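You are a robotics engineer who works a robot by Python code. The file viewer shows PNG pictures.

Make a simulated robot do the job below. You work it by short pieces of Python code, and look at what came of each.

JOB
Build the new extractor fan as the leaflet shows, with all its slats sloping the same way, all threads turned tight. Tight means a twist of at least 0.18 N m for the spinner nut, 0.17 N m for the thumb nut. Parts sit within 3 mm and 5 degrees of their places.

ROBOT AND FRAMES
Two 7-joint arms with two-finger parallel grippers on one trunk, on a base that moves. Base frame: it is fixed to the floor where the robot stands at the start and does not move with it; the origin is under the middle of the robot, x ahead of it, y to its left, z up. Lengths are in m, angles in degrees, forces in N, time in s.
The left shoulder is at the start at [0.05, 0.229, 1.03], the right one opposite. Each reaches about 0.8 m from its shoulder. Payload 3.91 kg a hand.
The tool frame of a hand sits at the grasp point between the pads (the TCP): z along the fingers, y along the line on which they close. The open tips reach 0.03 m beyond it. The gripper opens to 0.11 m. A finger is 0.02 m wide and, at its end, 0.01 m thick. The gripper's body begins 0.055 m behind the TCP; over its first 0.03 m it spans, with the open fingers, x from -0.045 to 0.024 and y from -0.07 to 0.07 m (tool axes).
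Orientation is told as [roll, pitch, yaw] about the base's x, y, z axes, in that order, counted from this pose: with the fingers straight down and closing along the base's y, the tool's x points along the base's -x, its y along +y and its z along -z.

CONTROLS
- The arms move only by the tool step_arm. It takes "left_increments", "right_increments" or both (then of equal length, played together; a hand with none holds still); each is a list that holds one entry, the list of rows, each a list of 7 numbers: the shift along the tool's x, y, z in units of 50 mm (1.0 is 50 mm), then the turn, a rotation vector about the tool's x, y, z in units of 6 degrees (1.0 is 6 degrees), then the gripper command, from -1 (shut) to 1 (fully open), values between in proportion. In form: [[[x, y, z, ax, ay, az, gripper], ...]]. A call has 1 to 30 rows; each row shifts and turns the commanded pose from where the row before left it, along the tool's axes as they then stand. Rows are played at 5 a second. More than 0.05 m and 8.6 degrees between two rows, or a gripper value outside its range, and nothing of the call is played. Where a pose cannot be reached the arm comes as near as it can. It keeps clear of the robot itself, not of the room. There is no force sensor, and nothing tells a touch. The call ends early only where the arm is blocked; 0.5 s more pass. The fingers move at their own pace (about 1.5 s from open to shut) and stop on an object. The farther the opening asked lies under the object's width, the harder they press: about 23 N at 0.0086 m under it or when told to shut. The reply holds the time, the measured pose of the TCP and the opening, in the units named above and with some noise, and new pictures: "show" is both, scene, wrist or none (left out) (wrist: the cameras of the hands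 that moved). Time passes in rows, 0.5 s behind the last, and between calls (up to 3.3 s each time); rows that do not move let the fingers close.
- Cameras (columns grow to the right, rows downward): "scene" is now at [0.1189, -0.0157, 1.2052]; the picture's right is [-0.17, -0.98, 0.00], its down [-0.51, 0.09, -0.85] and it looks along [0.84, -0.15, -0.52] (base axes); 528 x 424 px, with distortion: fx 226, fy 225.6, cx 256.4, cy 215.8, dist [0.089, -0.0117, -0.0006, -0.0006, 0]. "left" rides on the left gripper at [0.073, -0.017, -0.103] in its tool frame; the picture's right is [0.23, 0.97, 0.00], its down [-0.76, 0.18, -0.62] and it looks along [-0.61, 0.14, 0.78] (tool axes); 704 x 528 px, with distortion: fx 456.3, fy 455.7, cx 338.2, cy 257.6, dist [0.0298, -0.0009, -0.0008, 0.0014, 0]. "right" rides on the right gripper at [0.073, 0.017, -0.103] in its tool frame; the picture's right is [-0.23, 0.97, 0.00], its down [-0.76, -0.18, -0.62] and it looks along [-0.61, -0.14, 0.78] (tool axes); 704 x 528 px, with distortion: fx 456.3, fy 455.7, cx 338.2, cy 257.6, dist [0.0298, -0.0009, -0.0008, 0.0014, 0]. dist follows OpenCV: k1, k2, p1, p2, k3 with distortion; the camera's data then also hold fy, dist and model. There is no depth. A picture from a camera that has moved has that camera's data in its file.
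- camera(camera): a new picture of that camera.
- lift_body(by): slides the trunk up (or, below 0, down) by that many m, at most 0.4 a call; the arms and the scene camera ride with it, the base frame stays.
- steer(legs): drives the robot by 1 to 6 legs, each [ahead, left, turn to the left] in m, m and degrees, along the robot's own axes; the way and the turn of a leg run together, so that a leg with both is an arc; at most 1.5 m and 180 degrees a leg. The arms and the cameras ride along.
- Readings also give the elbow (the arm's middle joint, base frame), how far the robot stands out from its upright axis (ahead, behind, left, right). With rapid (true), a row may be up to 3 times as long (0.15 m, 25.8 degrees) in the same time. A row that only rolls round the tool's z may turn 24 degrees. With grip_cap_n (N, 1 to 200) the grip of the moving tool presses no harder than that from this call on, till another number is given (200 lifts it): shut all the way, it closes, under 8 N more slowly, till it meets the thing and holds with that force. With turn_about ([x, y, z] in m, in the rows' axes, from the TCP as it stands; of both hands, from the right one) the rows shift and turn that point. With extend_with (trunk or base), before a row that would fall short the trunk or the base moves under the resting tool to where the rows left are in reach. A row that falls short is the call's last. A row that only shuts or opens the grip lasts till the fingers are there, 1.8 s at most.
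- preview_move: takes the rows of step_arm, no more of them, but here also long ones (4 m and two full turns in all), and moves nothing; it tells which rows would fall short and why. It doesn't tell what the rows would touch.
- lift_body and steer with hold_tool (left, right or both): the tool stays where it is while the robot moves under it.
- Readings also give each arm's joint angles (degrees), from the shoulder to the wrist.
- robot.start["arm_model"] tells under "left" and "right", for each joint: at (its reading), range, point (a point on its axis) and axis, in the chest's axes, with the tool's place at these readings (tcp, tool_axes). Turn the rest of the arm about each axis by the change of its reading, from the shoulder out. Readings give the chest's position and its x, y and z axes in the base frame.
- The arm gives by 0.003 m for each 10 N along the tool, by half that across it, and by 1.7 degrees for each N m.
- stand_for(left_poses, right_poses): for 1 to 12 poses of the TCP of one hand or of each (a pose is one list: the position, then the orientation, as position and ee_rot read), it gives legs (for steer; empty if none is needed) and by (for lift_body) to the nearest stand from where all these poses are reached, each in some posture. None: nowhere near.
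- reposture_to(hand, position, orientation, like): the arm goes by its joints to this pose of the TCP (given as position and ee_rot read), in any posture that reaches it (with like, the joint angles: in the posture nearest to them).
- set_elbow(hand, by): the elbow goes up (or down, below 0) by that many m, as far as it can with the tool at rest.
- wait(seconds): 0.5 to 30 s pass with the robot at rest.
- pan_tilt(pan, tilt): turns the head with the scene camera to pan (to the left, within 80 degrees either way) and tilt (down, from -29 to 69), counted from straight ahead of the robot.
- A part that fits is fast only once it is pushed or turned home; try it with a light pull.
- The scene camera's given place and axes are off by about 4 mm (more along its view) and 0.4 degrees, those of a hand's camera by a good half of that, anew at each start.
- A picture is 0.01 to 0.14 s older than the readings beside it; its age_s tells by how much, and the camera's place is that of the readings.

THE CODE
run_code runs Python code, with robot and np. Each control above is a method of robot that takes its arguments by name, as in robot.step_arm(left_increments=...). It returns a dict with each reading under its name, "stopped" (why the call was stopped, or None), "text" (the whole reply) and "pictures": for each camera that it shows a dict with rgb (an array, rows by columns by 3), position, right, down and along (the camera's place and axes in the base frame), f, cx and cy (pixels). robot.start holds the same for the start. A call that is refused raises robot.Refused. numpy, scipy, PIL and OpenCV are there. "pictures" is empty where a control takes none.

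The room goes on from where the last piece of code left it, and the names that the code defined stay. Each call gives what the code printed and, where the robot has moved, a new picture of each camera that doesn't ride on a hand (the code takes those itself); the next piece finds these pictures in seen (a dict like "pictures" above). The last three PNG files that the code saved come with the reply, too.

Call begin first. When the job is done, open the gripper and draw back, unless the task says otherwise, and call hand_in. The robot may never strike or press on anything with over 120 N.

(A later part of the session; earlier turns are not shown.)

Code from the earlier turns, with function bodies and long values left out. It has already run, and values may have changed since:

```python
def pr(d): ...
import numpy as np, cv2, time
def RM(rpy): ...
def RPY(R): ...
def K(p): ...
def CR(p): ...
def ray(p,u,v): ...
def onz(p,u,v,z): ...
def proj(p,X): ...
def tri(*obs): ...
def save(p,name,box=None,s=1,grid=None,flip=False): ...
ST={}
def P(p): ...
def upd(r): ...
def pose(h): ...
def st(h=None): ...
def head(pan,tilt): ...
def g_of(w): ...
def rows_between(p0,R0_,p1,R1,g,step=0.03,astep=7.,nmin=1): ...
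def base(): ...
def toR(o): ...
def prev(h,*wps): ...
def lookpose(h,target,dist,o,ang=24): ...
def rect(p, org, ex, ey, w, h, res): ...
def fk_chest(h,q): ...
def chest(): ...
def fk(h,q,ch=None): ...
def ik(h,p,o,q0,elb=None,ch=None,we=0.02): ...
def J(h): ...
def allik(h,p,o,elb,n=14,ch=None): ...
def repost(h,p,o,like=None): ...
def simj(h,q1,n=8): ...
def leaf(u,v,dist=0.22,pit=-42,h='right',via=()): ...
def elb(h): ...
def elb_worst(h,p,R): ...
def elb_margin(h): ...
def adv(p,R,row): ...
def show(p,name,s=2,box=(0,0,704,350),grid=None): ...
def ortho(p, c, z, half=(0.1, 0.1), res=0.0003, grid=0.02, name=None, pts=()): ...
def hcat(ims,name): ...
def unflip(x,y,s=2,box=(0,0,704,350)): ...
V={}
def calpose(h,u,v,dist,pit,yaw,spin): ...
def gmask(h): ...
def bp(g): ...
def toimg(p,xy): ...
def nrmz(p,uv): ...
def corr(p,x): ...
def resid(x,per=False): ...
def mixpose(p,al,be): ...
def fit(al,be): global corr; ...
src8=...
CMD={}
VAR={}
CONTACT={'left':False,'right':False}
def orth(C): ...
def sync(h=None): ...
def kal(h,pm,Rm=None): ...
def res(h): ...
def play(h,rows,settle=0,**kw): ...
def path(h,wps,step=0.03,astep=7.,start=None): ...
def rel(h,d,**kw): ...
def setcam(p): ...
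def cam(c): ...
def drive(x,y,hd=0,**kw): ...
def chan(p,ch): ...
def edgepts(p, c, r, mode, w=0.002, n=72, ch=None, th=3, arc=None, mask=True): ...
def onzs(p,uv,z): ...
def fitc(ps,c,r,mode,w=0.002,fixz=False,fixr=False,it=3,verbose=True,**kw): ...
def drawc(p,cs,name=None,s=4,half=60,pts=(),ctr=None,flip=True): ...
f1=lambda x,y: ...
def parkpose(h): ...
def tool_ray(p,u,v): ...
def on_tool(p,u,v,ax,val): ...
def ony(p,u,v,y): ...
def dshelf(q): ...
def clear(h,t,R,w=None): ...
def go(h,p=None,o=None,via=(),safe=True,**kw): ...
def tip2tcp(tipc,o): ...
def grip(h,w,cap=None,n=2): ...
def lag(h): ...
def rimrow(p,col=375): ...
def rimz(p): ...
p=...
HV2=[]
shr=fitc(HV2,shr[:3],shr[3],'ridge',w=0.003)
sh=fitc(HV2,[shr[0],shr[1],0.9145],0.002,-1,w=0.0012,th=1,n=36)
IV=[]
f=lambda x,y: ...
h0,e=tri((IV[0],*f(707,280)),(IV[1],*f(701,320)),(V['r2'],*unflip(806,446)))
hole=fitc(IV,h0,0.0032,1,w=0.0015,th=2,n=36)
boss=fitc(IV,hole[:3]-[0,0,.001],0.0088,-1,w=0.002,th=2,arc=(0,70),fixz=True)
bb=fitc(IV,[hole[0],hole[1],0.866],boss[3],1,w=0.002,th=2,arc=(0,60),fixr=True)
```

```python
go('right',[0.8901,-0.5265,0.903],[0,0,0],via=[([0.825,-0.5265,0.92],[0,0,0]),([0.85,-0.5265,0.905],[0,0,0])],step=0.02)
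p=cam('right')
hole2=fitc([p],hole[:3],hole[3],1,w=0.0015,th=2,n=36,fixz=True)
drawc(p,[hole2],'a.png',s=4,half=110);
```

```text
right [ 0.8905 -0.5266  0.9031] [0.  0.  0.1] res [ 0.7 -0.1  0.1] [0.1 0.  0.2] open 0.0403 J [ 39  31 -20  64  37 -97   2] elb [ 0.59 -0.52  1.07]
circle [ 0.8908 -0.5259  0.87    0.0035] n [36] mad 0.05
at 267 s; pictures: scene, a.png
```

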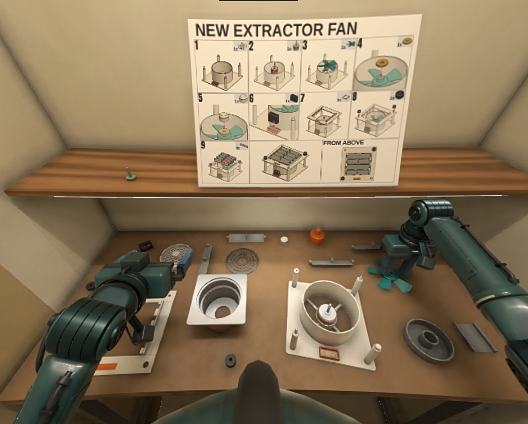

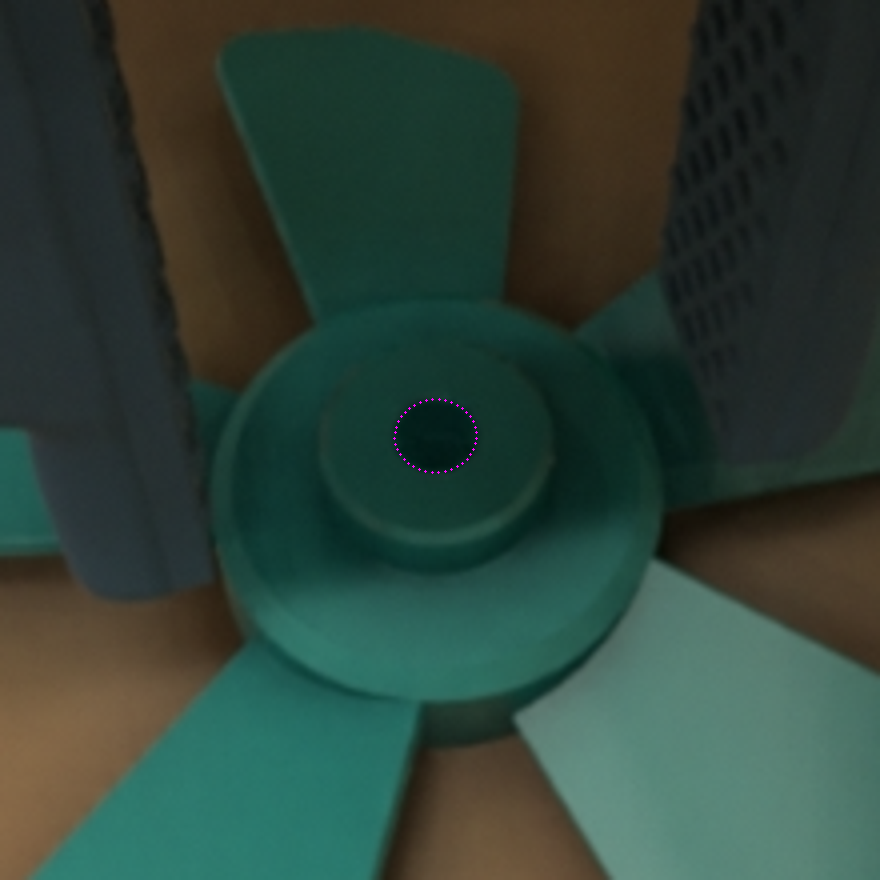

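```python
grip('right',0.028)
go('right',[0.8907,-0.5261,0.8946],step=0.004); p,e,ea=lag('right'); print(e)
grip('right',0.0); p0=cam('right')
hA=fitc([p0],hole[:3],hole[3],1,w=0.0015,th=1,n=36,fixz=True); t,R=p0['est']; IOFF=R.T@(hA[:3]-t); print('hole in tool',IOFF)
rel('right',[0,0,0.007],step=0.004); p1=cam('right'); t,R=p1['est']
hB=fitc([p1],t+R@IOFF,hole[3],1,w=0.0015,th=1,n=36,fixz=True); print(R.T@(hB[:3]-t))
hcat([drawc(p0,[hA],s=3,half=110),drawc(p1,[hB],s=3,half=110)],'a.png');
```

```text
right opening 0.0283 res [0.8 0.2 0.3]
right [ 0.8907 -0.5263  0.8947] [0.  0.  0.1] res [ 0.1 -0.8  0.3] [0.1 0.  0. ] open 0.0283 J [ 39  31 -20  63  36 -96   2] elb [ 0.59 -0.52  1.07]
[-0.4172 -0.4709  0.0397]
right opening 0.0184 res [ 0.4 -0.8  0.4]
circle [ 0.8904 -0.5264  0.87    0.0035] n [36] mad 0.08
hole in tool [-0.      0.0001  0.0246]
right [ 0.8905 -0.5264  0.9016] [0.  0.  0.1] res [ 2.3  1.  -1.6] [0.1 0.  0. ] open 0.0184 J [ 39  31 -20  64  37 -97   2] elb [ 0.59 -0.53  1.07]
circle [ 0.8914 -0.5262  0.8766  0.0035] n [36] mad 0.1
[-0.      0.      0.0246]
at 271 s; pictures: scene, a.png
```

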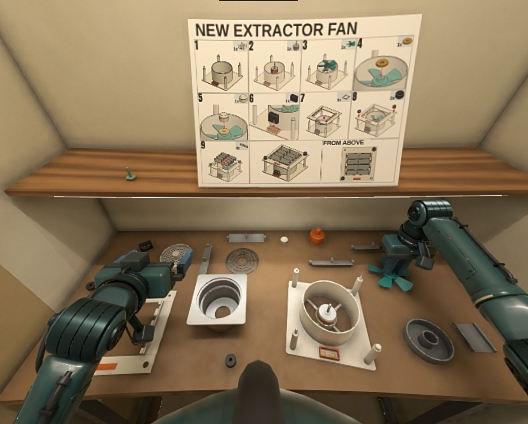

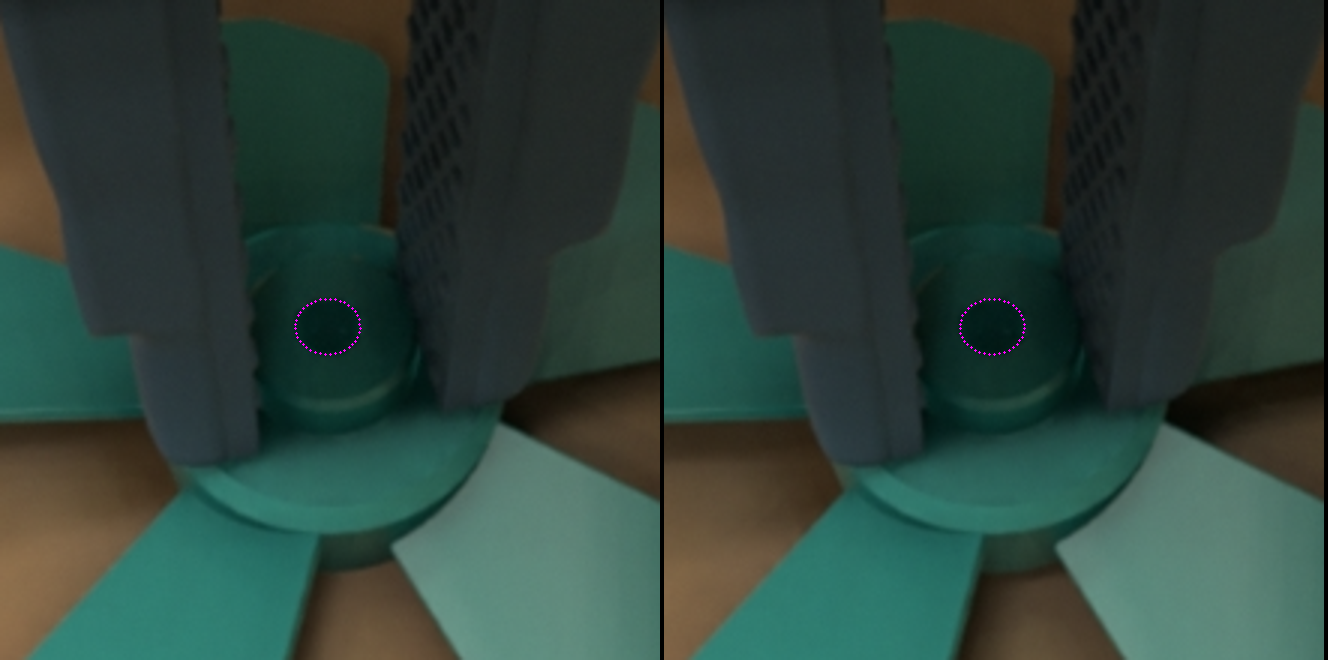

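```python
go('right',[0.815,-0.5264,1.0],via=[([0.85,-0.5264,0.904],None),([0.818,-0.5264,0.92],None)],step=0.02)
go('right',[0.7607,-0.3123,1.0],step=0.025); pa=cam('right')
go('right',[0.7607,-0.3123,0.966],step=0.015); pb=cam('right')
for p in (pa,pb):
    s_=fitc([p],shr[:3],shr[3],'ridge',w=0.003,fixz=True,fixr=True); t,R=p['est']
    hB=fitc([p],t+R@IOFF,hole[3],1,w=0.0015,th=1,n=36,fixz=True); print('shroud - hole',(s_[:2]-hB[:2])*1e3)
    fitc([p],shr[:3],shr[3],'ridge',w=0.003,fixr=True)
drawc(pb,[s_,hB],'a.png',s=2.5,half=200);
```

```text
right [ 0.8148 -0.5263  0.9999] [0.1 0.  0.1] res [-0.7  0.5 -0.4] [0. 0. 0.] open 0.0184 J [  33   50  -22   94   58 -108   19] elb [ 0.53 -0.6   1.11]
right [ 0.7608 -0.3121  1.0001] [0.1 0.  0.1] res [0.3 0.5 0.3] [0. 0. 0.] open 0.0184 J [  52   42  -60  114   66 -103   62] elb [ 0.61 -0.56  1.13]
right [ 0.7607 -0.3124  0.9661] [0.1 0.  0.1] res [ 0.1 -0.3  0.4] [0. 0. 0.] open 0.0184 J [ 49  42 -62 112  62 -99  60] elb [ 0.6  -0.56  1.12]
circle [ 0.7609 -0.3122  0.9181  0.0633] n [24] mad 0.19
circle [ 0.7609 -0.3121  0.9758  0.0036] n [36] mad 0.03
shroud - hole [-0.0426 -0.1693]
circle [ 0.761  -0.3125  0.9199  0.0633] n [19] mad 0.03
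circle [ 0.7607 -0.3119  0.9181  0.0633] n [30] mad 0.47
circle [ 0.7607 -0.3124  0.9415  0.0036] n [36] mad 0.02
shroud - hole [0.0391 0.542 ]
circle [ 0.7607 -0.3119  0.9199  0.0633] n [32] mad 0.05
at 278 s; pictures: scene, a.png
```

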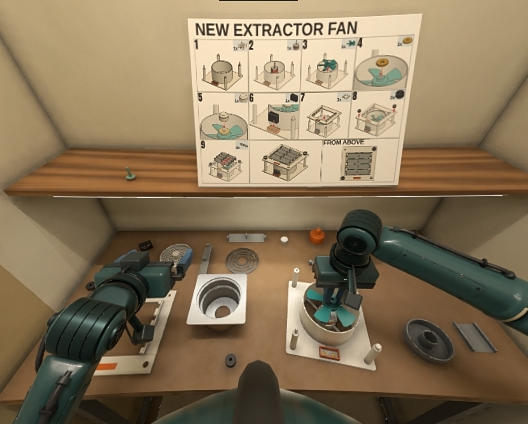

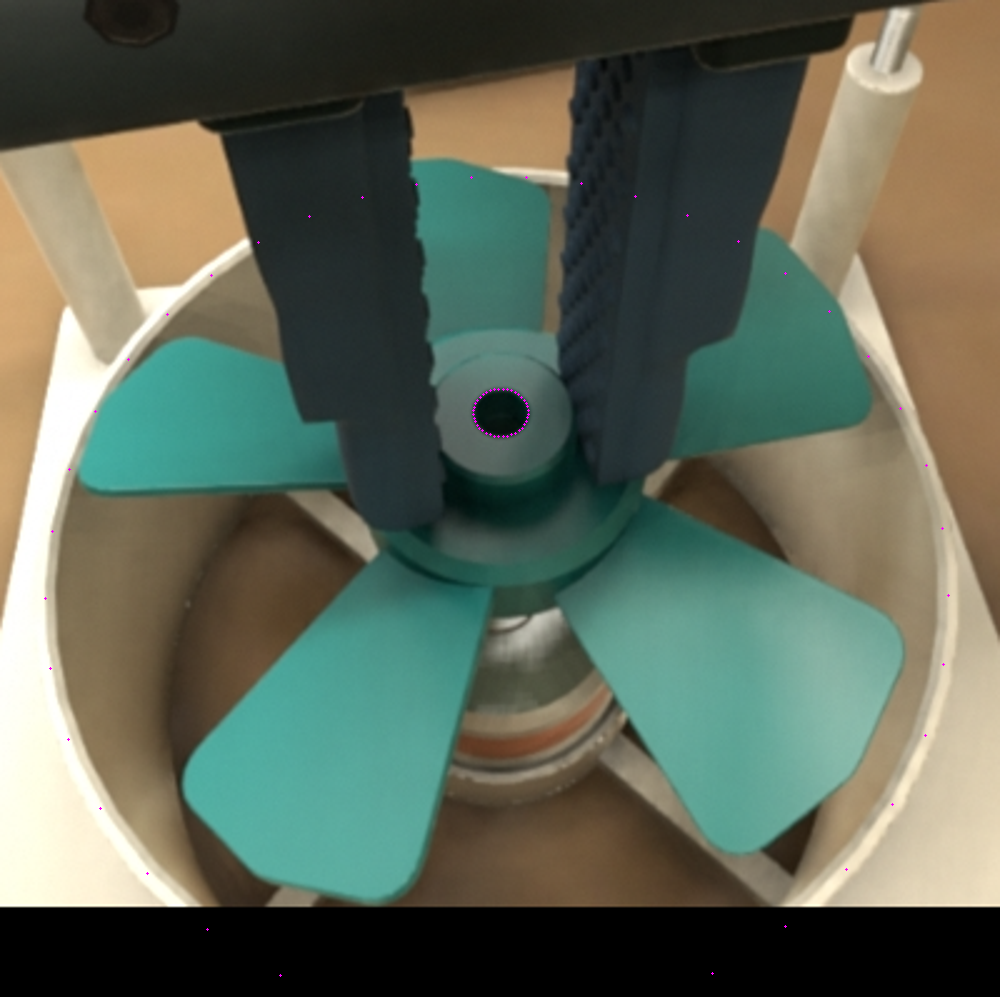

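```python
def descend(h,zs,lim=2.5,step=0.002):
    L=[]
    for z in zs:
        t=CMD[h][0].copy(); t[2]=z; go(h,t,step=step,quiet=True,check=False); p,e,ea=lag(h); L.append(p)
        print('z',round(z,4),'lag',e.round(1),ea.round(2),ST[h+'_opening'])
        if e[2]>lim: break
    return L
rel('right',[0,0.0003,0],quiet=True); CONTACT['right']=True
L=descend('right',[0.960,0.956,0.951,0.945,0.939,0.934,0.931,0.929,0.927])
hcat([show(q,None,s=2,box=(200,0,550,330)) for q in (L[0],L[-1])],'a.png');
```

```text
z 0.96 lag [-0.6  0.7 -0.6] [0.03 0.1  0.01] 0.0184
z 0.956 lag [ 0.2  0.4 -0.8] [0.03 0.   0.01] 0.0184
z 0.951 lag [-0.1 -0.2 -0.8] [0.03 0.1  0.01] 0.0184
z 0.945 lag [-0.3 -0.1 -0.4] [0.03 0.   0.01] 0.0184
z 0.939 lag [-0.1 -1.3 -0.7] [0.03 0.   0.01] 0.0184
z 0.934 lag [ 0.4  0.2 -0.2] [0.03 0.   0.01] 0.0184
z 0.931 lag [ 0.5 -0.2 -0.1] [0.03 0.   0.01] 0.0184
z 0.929 lag [-0.3 -0.2  0.3] [-0.07 -0.    0.01] 0.0184
z 0.927 lag [-0.3 -0.1  2.3] [-0.07 -0.    0.01] 0.0184
at 289 s; pictures: scene, a.png
```

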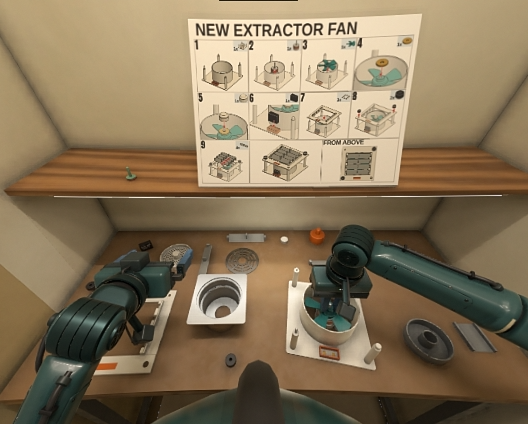

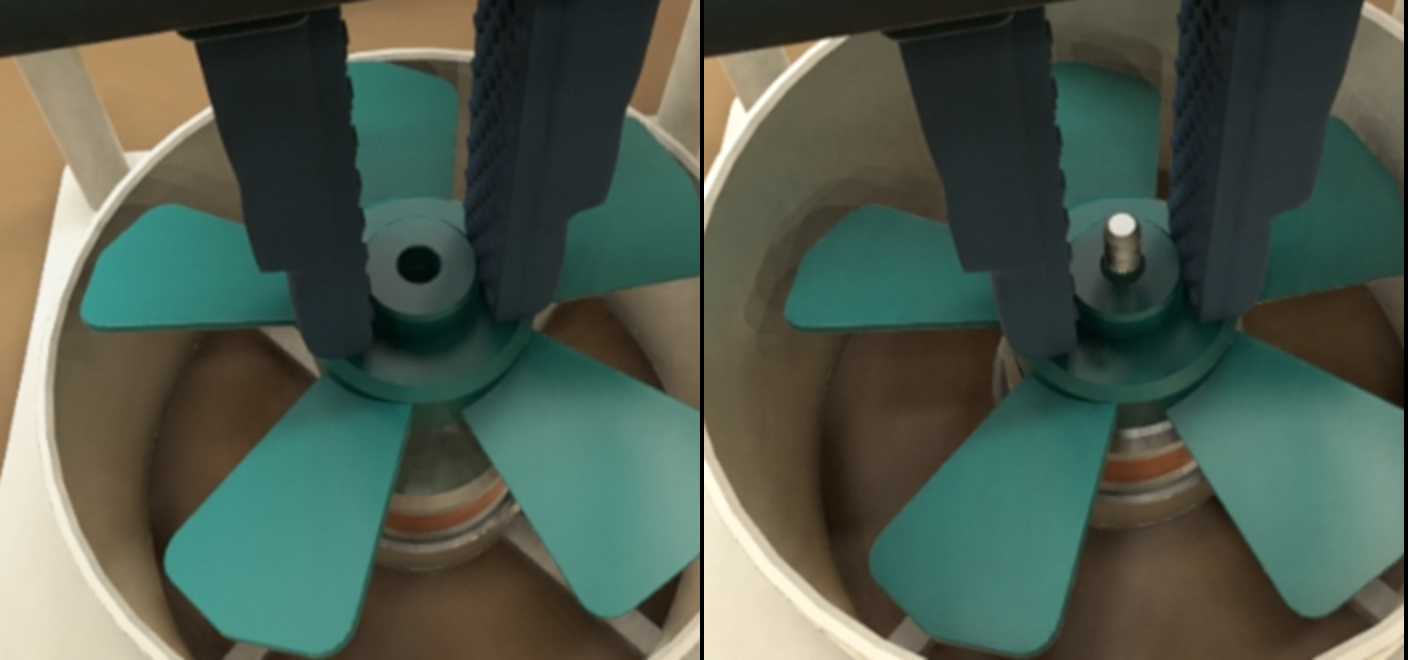

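```python
L=descend('right',[0.925],lim=9); L=descend('right',[0.929],lim=9)
grip('right',0.034); CONTACT['right']=False; VAR['right'][0]+=0.3
go('right',[0.745,-0.312,0.99],step=0.02,via=[([0.7607,-0.312,0.96],None)]); p=cam('right'); show(p,'a.png')
grip('right',0.11)
def park(h):
    t,o=parkpose(h); go(h,t,o); upd(robot.set_elbow(hand=h,by=-0.12)); sync(h); st()
park('right')
```

```text
z 0.925 lag [-0.3 -0.1  4.3] [-0.07 -0.1   0.01] 0.0184
z 0.929 lag [-0.3 -0.2  0.3] [0.03 0.   0.01] 0.0184
right opening 0.0343 res [ 0.4  0.5 -0.3]
right [ 0.7451 -0.3121  0.9899] [0.1 0.  0.1] res [ 0.2 -0.1 -0.1] [-0.1 -0.   0. ] open 0.0343 J [  50   43  -60  117   65 -102   64] elb [ 0.6  -0.57  1.12]
right opening 0.1097 res [ 0.5 -0.   0.5]
right [ 0.7875 -0.3484  1.0504] [ -0. -65.   0.] res [1.1 0.  0.9] [-0.  -0.1  0. ] open 0.1097 J [ 35  60 -67 139 -10 -75  81] elb [ 0.51 -0.63  1.14]
left [0.7857 0.0719 1.05  ] [ -0.4 -65.    0.7] open 0.1099 J [-10.1, 13.8, -10.5, 139.3, -7.8, -64.1, 19.7] elb [0.375 0.161 0.967]
right [ 0.7887 -0.3481  1.0507] [ -0.2 -64.9   0.2] open 0.1097 J [-0.6, 36.3, -25.2, 139.0, -10.1, -69.2, 45.9] elb [ 0.424 -0.543  1.014]
base [ 0.3569 -0.1384] -0.2 chest z 1.2691 out [0.462, 0.295, 0.356, 0.475]
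at 299 s; pictures: scene, a.png
```

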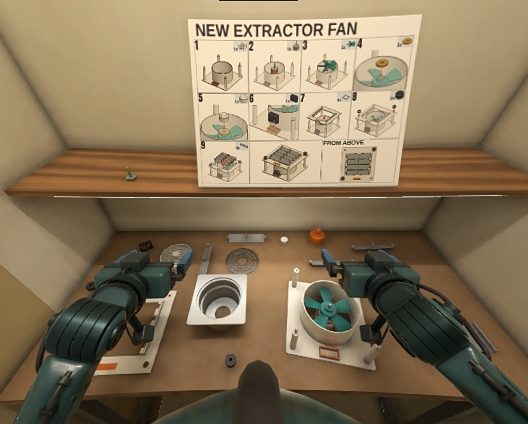

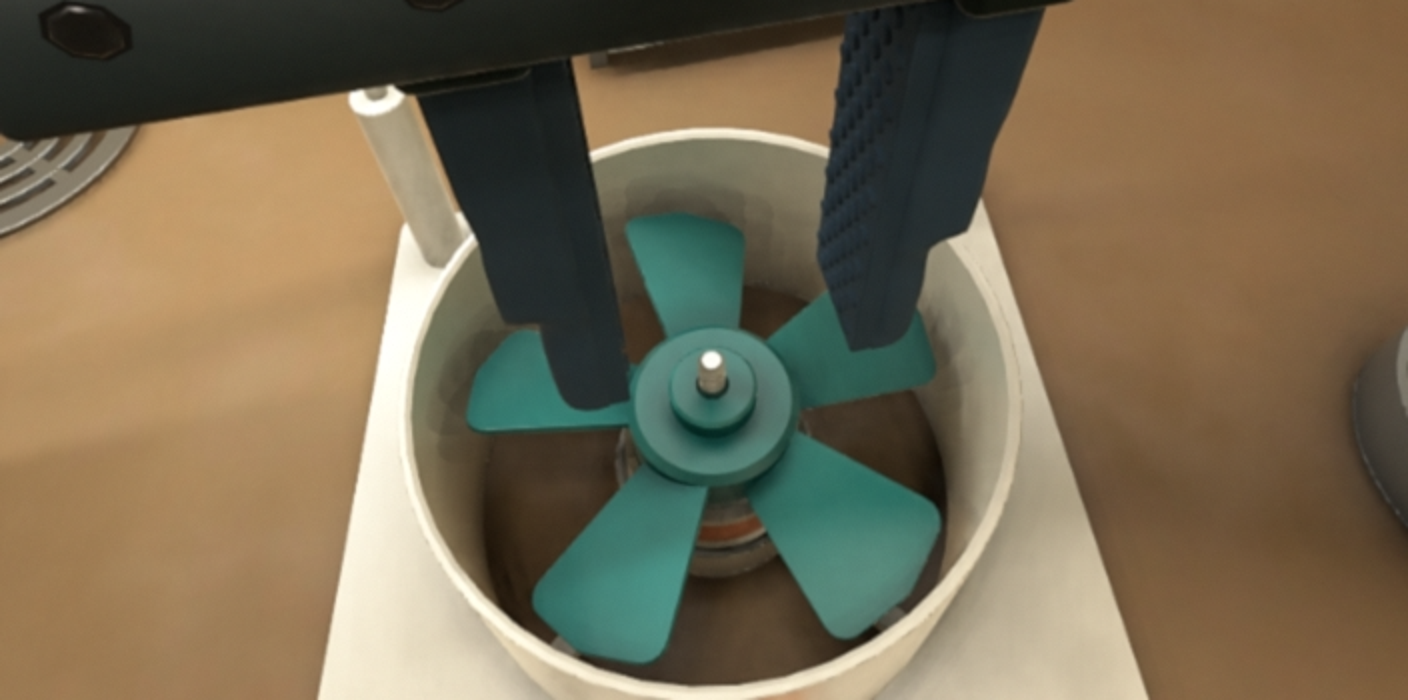

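```python
upd(robot.set_elbow(hand='right',by=-0.12)); st('right')
drive(0.36,-0.2,0)
print(tri((V['l1'],*unflip(658,356)),(V['l0'],*unflip(370,240))), onz(V['l1'],*unflip(658,356),0.858))
WV=[]
for t,o in [([0.86,0.17,0.97],[0,-25,25]),([0.87,0.23,0.95],[0,-22,-12])]:
    go('left',t,o); WV.append(cam('left'))
show(WV[0],'a.png',box=(120,0,600,300),s=2.5);show(WV[1],'b.png',box=(120,0,600,300),s=2.5);
```

```text
right [ 0.7888 -0.3485  1.0507] [ -0.3 -64.8   0.1] open 0.1097 J [-9.2, 11.9, -10.8, 139.0, -7.9, -64.9, 17.6] elb [ 0.38  -0.428  0.969]
base [ 0.3622 -0.1984  0.1   ] out [0.462, 0.295, 0.356, 0.345]
(array([0.9194, 0.2336, 0.8605]), [6.2, 6.2]) [0.9308 0.2343 0.858 ]
left [0.8603 0.1698 0.9701] [  0.1 -25.1  25. ] res [ 0.2 -0.2  0.1] [ 0.1 -0.   0. ] open 0.1099 J [ 19  18   5 102   8 -99  20] elb [0.52 0.13 1.  ]
left [0.8698 0.2304 0.9495] [  0.  -22.  -12.1] res [-0.4  0.9 -0.9] [ 0.   0.1 -0.1] open 0.1099 J [ 20  31   8  87  36 -91 -20] elb [0.52 0.19 1.03]
at 309 s; pictures: scene, a.png, b.png
```

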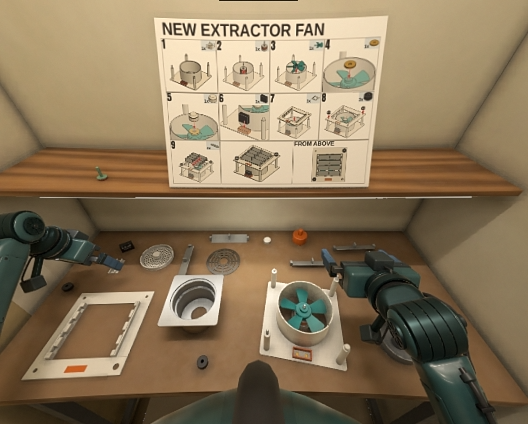

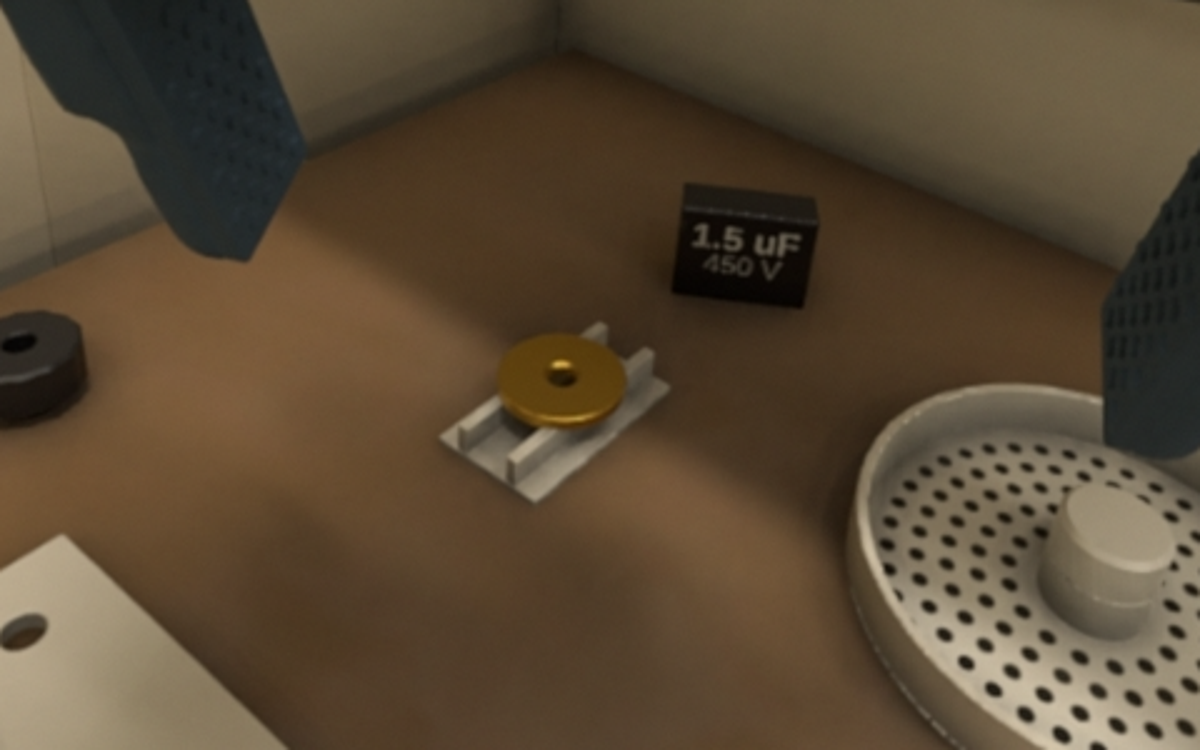

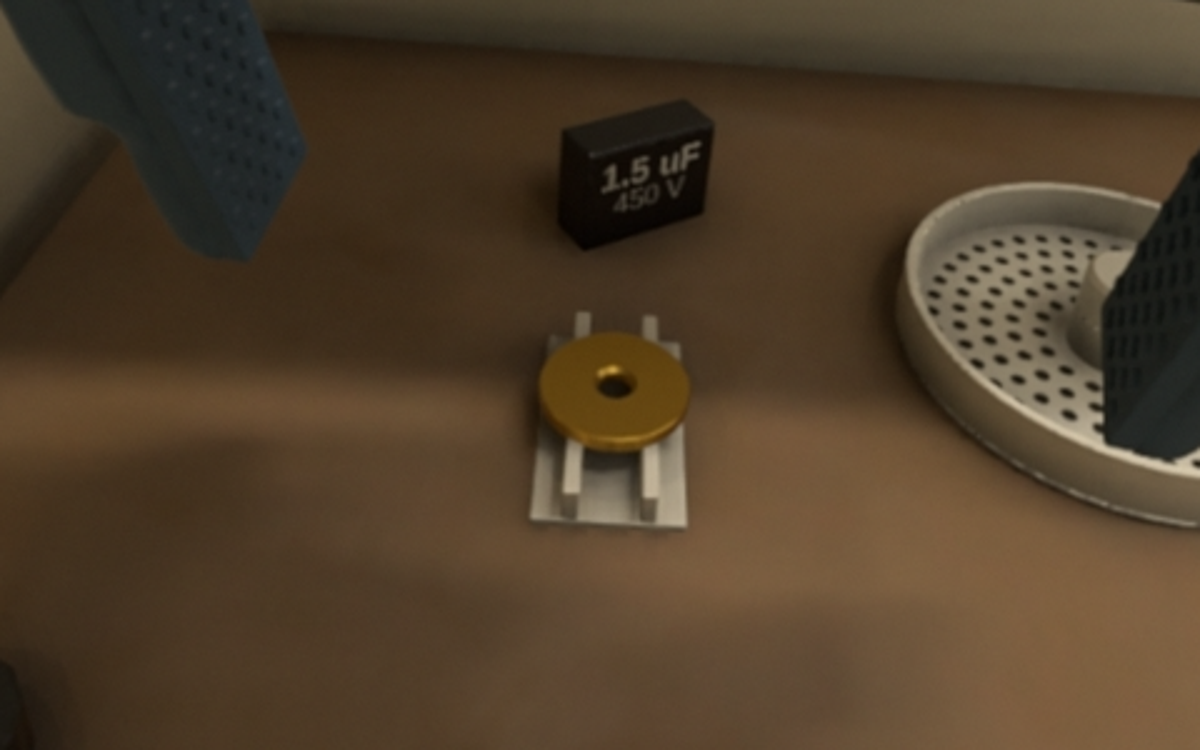

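```python
f=lambda x,y:unflip(x,y,2.5,(120,0,600,300))
T2=lambda a,b:tri((WV[0],*f(*a)),(WV[1],*f(*b)))
w0,e=T2((562,374),(616,382)); print(w0,e)
yel=[0.5,0.5,-1.3]
wa=fitc(WV,w0,0.014,-1,ch=yel,w=0.003,th=1,arc=(180,100))
print('stand corners',T2((440,439),(530,520)),T2((536,501),(687,528)),T2((669,386),(681,344)))
print('rail tops',T2((463,430),(571,492)),T2((513,461),(650,497)),T2((648,350),(650,316)))
print('cap top',T2((685,184),(561,129)),T2((816,198),(686,99)),T2((818,221),(714,122)),T2((681,206),(588,156)))
print('cap bottom',T2((672,292),(584,249)),T2((803,307),(704,213)))
print('wall corner',onz(WV[0],*f(565,48),0.849),onz(WV[0],*f(305,160),0.849),onz(WV[0],*f(0,288),0.849))
hcat([drawc(p,[wa,[*wa[:3],0.0034]],s=6,half=50) for p in WV],'a.png');
```

```text
[0.924  0.2323 0.8632] [0.2, 0.2]
circle [0.9241 0.2325 0.8627 0.0143] n [40, 40] mad 0.18
stand corners (array([0.9005, 0.2462, 0.8518]), [0.3, 0.3]) (array([0.9004, 0.2183, 0.8525]), [0.6, 0.6]) (array([0.9471, 0.2182, 0.8532]), [0.3, 0.3])
rail tops (array([0.9006, 0.2393, 0.859 ]), [0.0, 0.0]) (array([0.901 , 0.2254, 0.8587]), [0.3, 0.3]) (array([0.9475, 0.2254, 0.8598]), [0.2, 0.2])
cap top (array([0.9915, 0.2479, 0.8774]), [0.0, 0.0]) (array([1.0094, 0.2178, 0.8781]), [0.3, 0.3]) (array([0.9987, 0.2113, 0.8785]), [0.5, 0.5]) (array([0.9796, 0.241 , 0.8784]), [0.3, 0.3])
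cap bottom (array([0.9796, 0.2405, 0.8517]), [0.1, 0.1]) (array([0.9984, 0.2109, 0.8515]), [0.5, 0.5])
wall corner [1.0828 0.3664 0.849 ] [0.9588 0.3656 0.849 ] [0.8679 0.3662 0.849 ]
at 309 s; pictures: a.png
```

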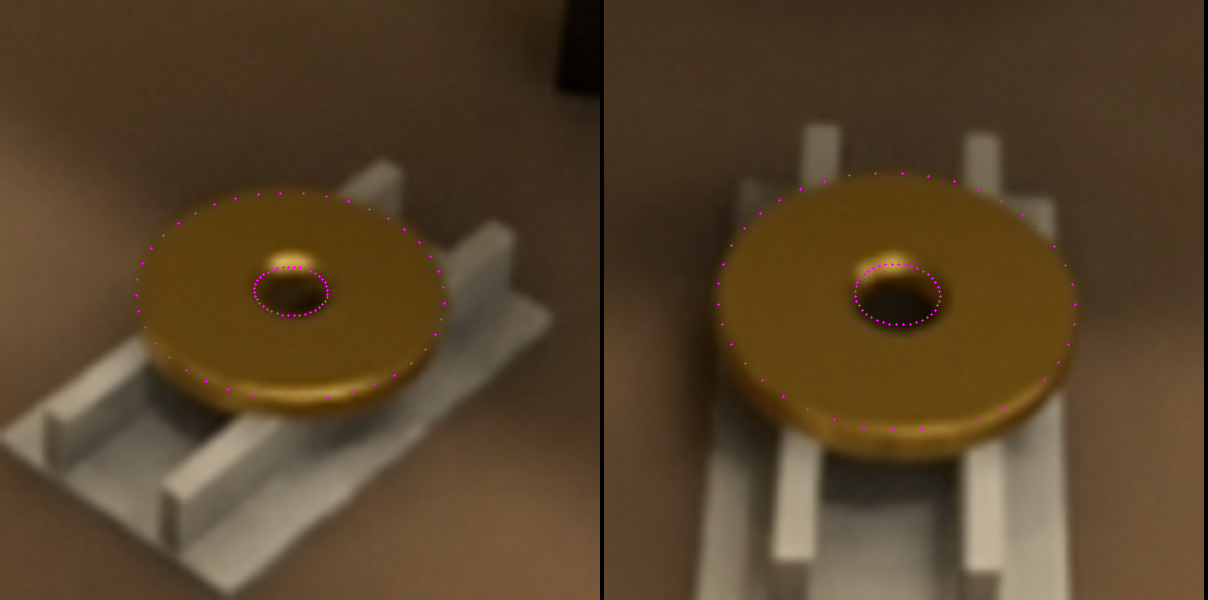

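```python
grip('left',0.045)
O=[0,-8,0]; tg=tip2tcp([0.9241,0.2324,0.857],O)
go('left',tg+[0,0,0.012],O,via=[([0.865,0.2324,0.912],O)],step=0.02); p=cam('left')
w1=fitc([p],wa[:3],wa[3],-1,ch=yel,w=0.002,th=1,arc=(180,100),fixz=True)
drawc(p,[w1],'a.png',s=4,half=110);
```

```text
left opening 0.0447 res [-0.2  0.5 -0.2]
left [0.9198 0.2324 0.8989] [-0. -8. -0.] res [-0.5 -0.1  0.5] [-0.1 -0.1 -0. ] open 0.0447 J [ 39  26  -3  57  24 -90 -12] elb [0.6  0.16 1.07]
circle [0.9244 0.233  0.8627 0.0144] n [40] mad 0.04
at 313 s; pictures: scene, a.png
```

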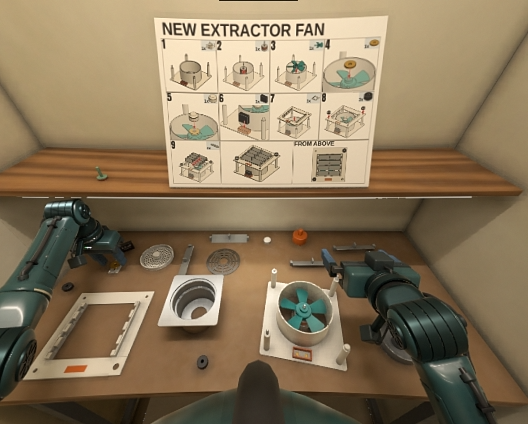

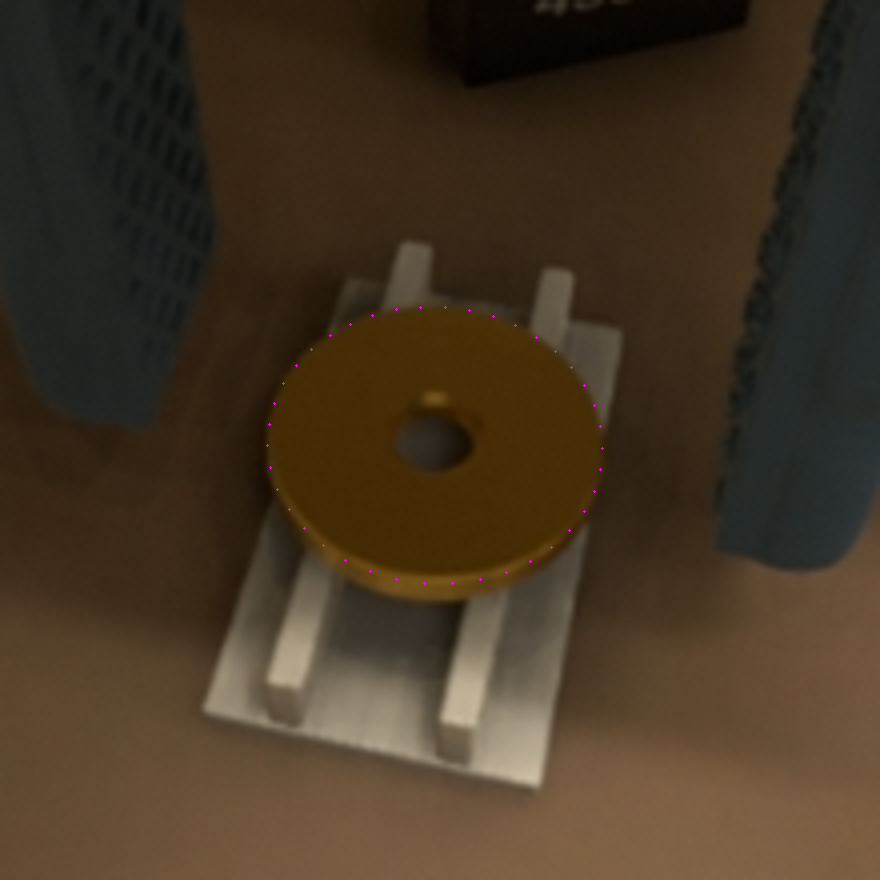

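```python
tg=tip2tcp([0.9244,0.2328,0.8565],O); go('left',tg,O,step=0.005)
grip('left',0.036); grip('left',0.0); p0=cam('left')
w2=fitc([p0],wa[:3],0.0144,-1,ch=yel,w=0.002,th=1,arc=(180,45),fixz=True,fixr=True); t,R=p0['est']; WOFF=w2[:3]-t; print(WOFF)
rel('left',[0,0,0.012],step=0.005); p1=cam('left'); t,R=p1['est']
w3=fitc([p1],t+WOFF,0.0144,-1,ch=yel,w=0.002,th=1,arc=(180,45),fixz=True,fixr=True); print(w3[:3]-t)
hcat([drawc(p0,[w2],s=4,half=80),drawc(p1,[w3],s=4,half=80)],'a.png');
```

```text
left [0.9203 0.2329 0.8862] [-0. -8. -0.] res [ 0.2  0.3 -0.2] [-0.1 -0.1 -0. ] open 0.0447 J [ 39  26  -3  54  24 -87 -12] elb [0.6  0.16 1.07]
left opening 0.0357 res [ 0.1  0.4 -0.1]
left opening 0.028 res [ 0.   0.3 -0.1]
circle [0.9236 0.2326 0.8627 0.0144] n [18] mad 0.04
[ 0.0035 -0.0003 -0.0232]
left [0.9201 0.233  0.8981] [-0.1 -8.   0. ] res [-0.3  1.   0.3] [-0.1  0.1  0.1] open 0.028 J [ 39  26  -3  56  24 -89 -12] elb [0.6  0.17 1.07]
circle [0.9235 0.2329 0.8748 0.0144] n [18] mad 0.04
[ 0.0036 -0.0004 -0.0232]
at 318 s; pictures: scene, a.png
```

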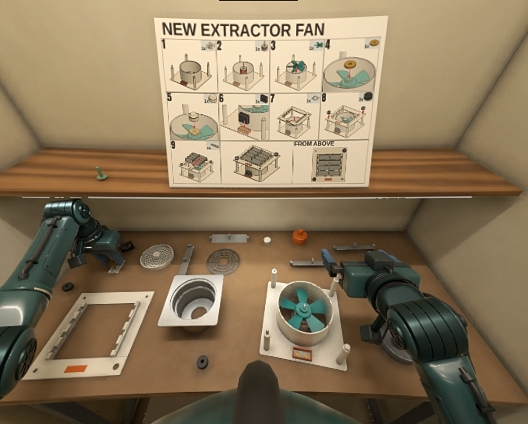

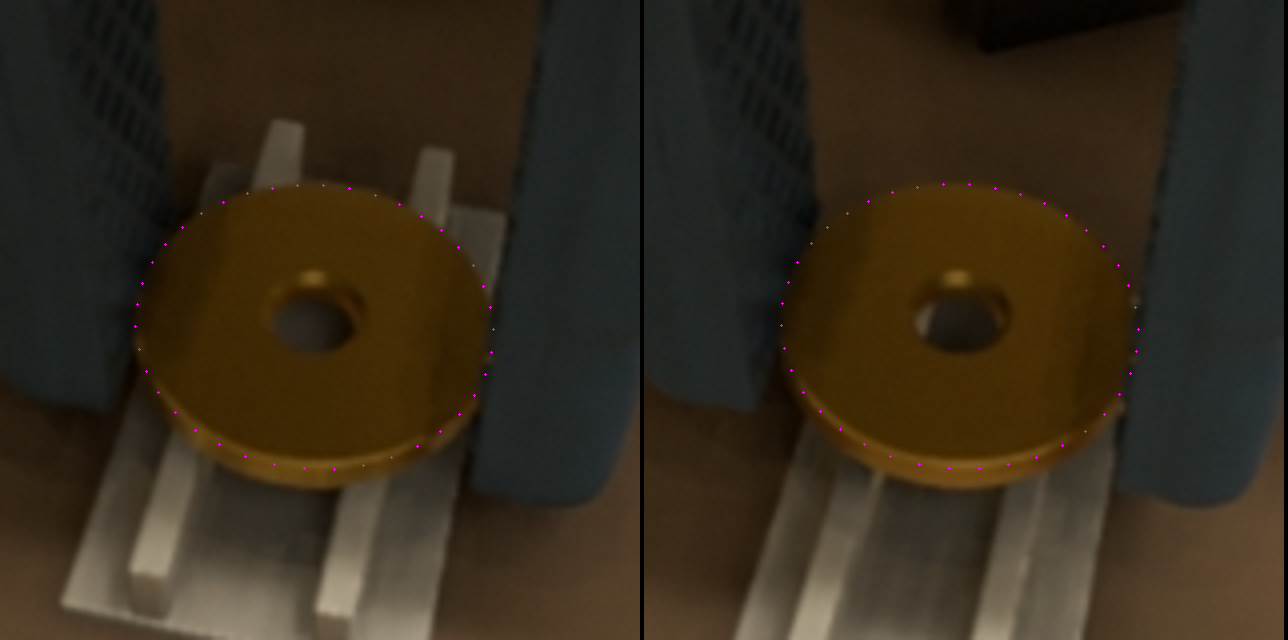

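```python
go('left',[0.80,0.05,1.0],via=[([0.86,0.23,0.905],None),([0.81,0.21,0.96],None)],step=0.025)
st()
drive(0.33,-0.32,0)
go('left',[0.7607-WOFF[0],-0.3122-WOFF[1],0.985],step=0.025); pa=cam('left')
show(pa,'a.png')
s_=fitc([pa],[0.7607,-0.3122,0.9195],shr[3],'ridge',w=0.003,fixr=True)
```

```text
left [0.8001 0.0499 1.0004] [-0.1 -8.  -0. ] res [ 0.3 -0.2  0.9] [-0.  -0.  -0.1] open 0.028 J [  30   36  -25  112   45 -112   36] elb [0.55 0.2  1.06]
left [0.8005 0.0497 1.0013] [-0.1 -8.  -0.1] open 0.028 J [29.5, 36.1, -25.0, 112.3, 44.9, -112.0, 35.6] elb [0.549 0.203 1.058]
right [ 0.7902 -0.4077  1.0508] [ -0.2 -64.8   0.2] open 0.1097 J [-9.2, 11.9, -10.9, 139.0, -8.0, -64.9, 17.8] elb [ 0.38  -0.49   0.968]
base [ 0.3622 -0.1984] 0.1 chest z 1.2705 out [0.477, 0.295, 0.477, 0.345]
base [ 0.3288 -0.3254  0.1   ] out [0.477, 0.295, 0.478, 0.345]
left [ 0.7577 -0.311   0.9847] [-0.1 -8.1 -0.1] res [ 0.4  0.7 -0.3] [-0. -0.  0.] open 0.028 J [  55   14  -67   99   49 -103   71] elb [ 0.63 -0.04  1.1 ]
circle [ 0.7625 -0.3108  0.9204  0.0633] n [41] mad 0.12
at 330 s; pictures: scene, a.png
```

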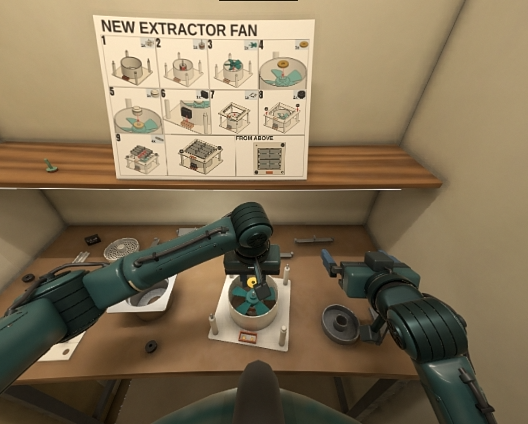

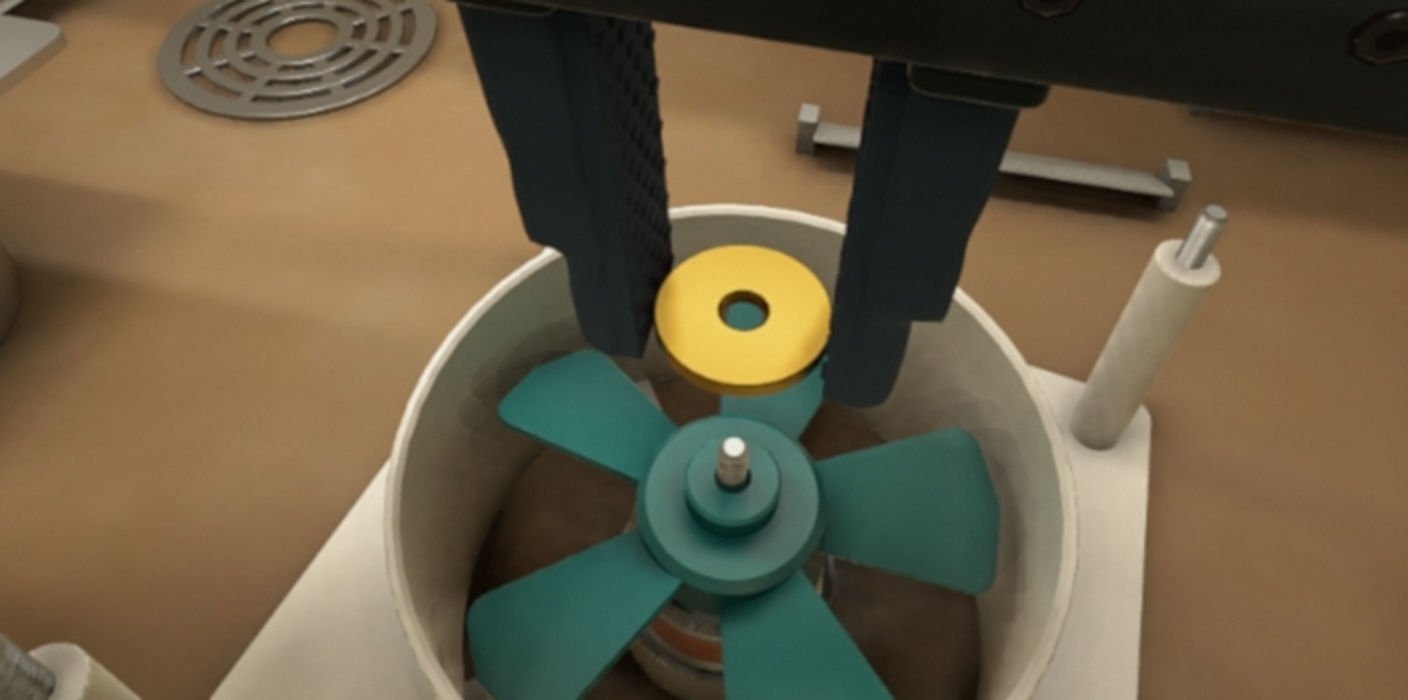

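```python
def wmeas(p):
    t,R=p['est']
    s_=fitc([p],[0.7622,-0.3111,0.92],shr[3],'ridge',w=0.003,fixr=True)
    wh=fitc([p],t+WOFF,0.0144,-1,ch=yel,w=0.0015,th=1,fixz=True,arc=(180,50),fixr=True)
    hh=fitc([p],wh[:3],0.0044,1,ch=yel,w=0.001,th=1,fixz=True,n=36)
    return s_,wh,hh
s_,wh,hh=wmeas(pa); tp=fitc([pa],onz(pa,*unflip(734,447),s_[2]-0.004),0.0018,-1,w=0.001,th=1,n=36,fixz=True)
d=(s_[:2]+tp[:2])/2-(wh[:2]+hh[:2])/2; print(d)
t=CMD['left'][0]+np.r_[d,0]; t[2]=0.916+0.004-WOFF[2]+0.003; go('left',t,step=0.012); pb=cam('left')
s_,wh,hh=wmeas(pb); print(s_[:2]-(wh[:2]+hh[:2])/2)
drawc(pb,[wh,hh],'a.png',s=5,half=90);
```

```text
circle [ 0.7625 -0.3108  0.9204  0.0633] n [41] mad 0.12
circle [ 0.7616 -0.3113  0.9614  0.0144] n [20] mad 0.02
circle [ 0.7615 -0.3114  0.9614  0.0037] n [36] mad 0.1
circle [ 0.7635 -0.3109  0.9164  0.002 ] n [36] mad 0.02
[0.0014 0.0005]
left [ 0.7588 -0.3109  0.9456] [-0.1 -8.  -0.2] res [-0.6 -0.7 -1.6] [ 0.  0. -0.] open 0.028 J [ 52  14 -69  96  46 -98  70] elb [ 0.62 -0.04  1.09]
circle [ 0.7623 -0.3114  0.9206  0.0633] n [34] mad 0.12
circle [ 0.7621 -0.3112  0.9221  0.0144] n [20] mad 0.03
circle [ 0.7622 -0.3113  0.9221  0.0038] n [36] mad 0.1
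[ 0.0002 -0.0001]
at 331 s; pictures: scene, a.png
```

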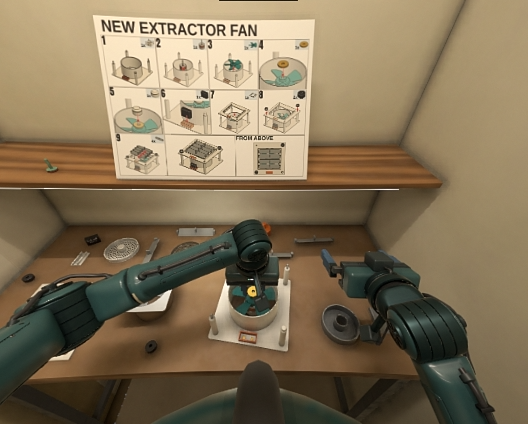

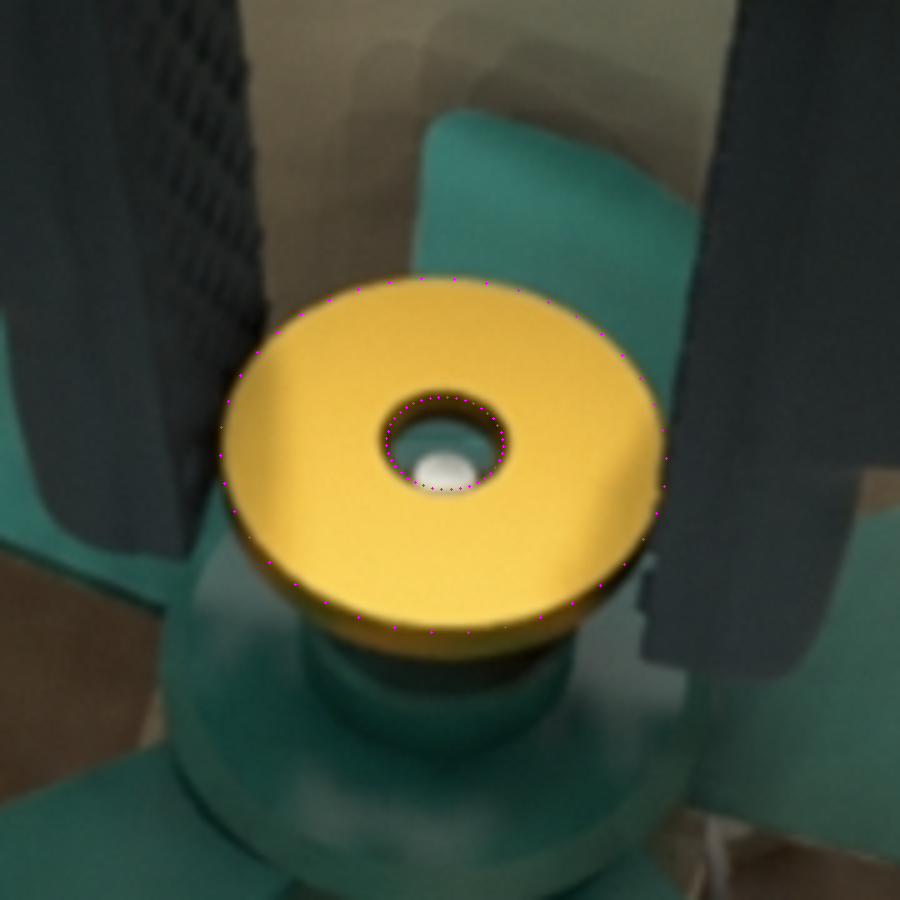

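```python
def dflip(p,c,x,y,s,half):
    c=proj(p,c); box=[int(c[0]-half),int(c[1]-half),int(c[0]+half),int(c[1]+half)]; return unflip(x,y,s,box)
uvb=dflip(pb,wh[:3],444,474,5,90); uva=proj(pa,tp[:3])
print(tri((pa,*uva),(pb,*uvb)))
for z in(0.915,0.916,0.917,0.918): print(z,onz(pa,*uva,z)[:2],onz(pb,*uvb,z)[:2])
rel('left',[0.0006,0,-0.002],step=0.002); pc=cam('left'); s_,wh,hh=wmeas(pc)
drawc(pc,[wh],'a.png',s=8,half=55);
```

```text
(array([ 0.7618, -0.3113,  0.9192]), [0.1, 0.1])
0.915 [ 0.7643 -0.3108] [ 0.7651 -0.3109]
0.916 [ 0.7637 -0.3109] [ 0.7643 -0.3111]
0.917 [ 0.7631 -0.311 ] [ 0.7635 -0.3112]
0.918 [ 0.7625 -0.3111] [ 0.7628 -0.3113]
left [ 0.7591 -0.3109  0.9436] [-0.1 -8.  -0.2] res [-0.3  0.3  1.6] [ 0.  0. -0.] open 0.028 J [ 51  14 -70  96  46 -98  70] elb [ 0.62 -0.04  1.08]
circle [ 0.762  -0.3114  0.9203  0.0633] n [34] mad 0.1
circle [ 0.7624 -0.311   0.9207  0.0144] n [20] mad 0.03
circle [ 0.7624 -0.3111  0.9207  0.0038] n [36] mad 0.11
at 332 s; pictures: scene, a.png
```

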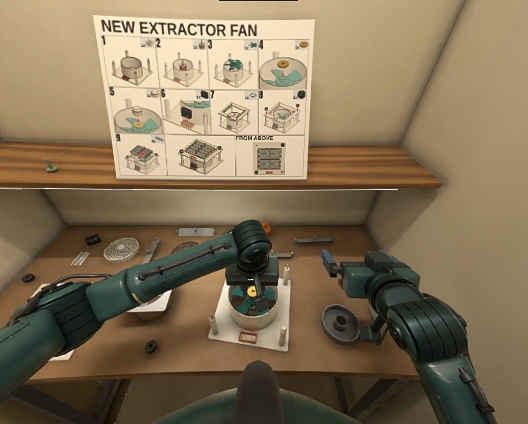

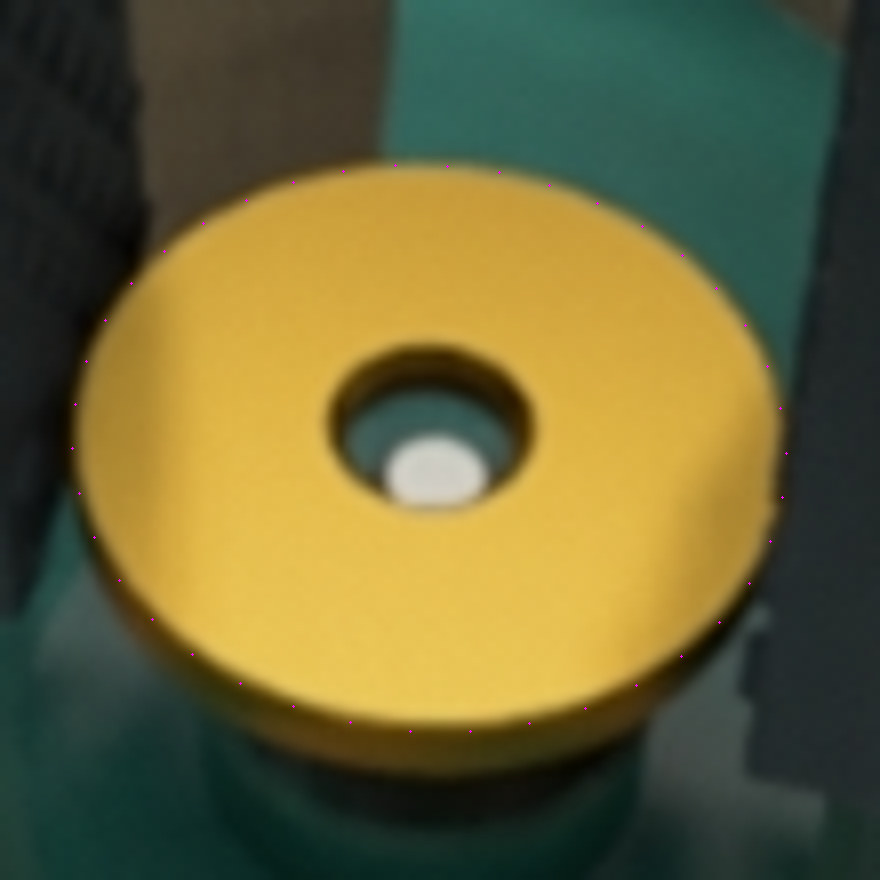

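```python
CONTACT['left']=True
L=descend('left',[0.9415,0.939,0.9365,0.934],lim=2.2)
hcat([drawc(q,[],ctr=q['est'][0]+WOFF,s=3,half=58) for q in L],'a.png');
```

```text
z 0.9415 lag [ 0.7 -0.8  2.4] [-0.1  -0.07 -0.05] 0.028
at 333 s; pictures: scene, a.png
```

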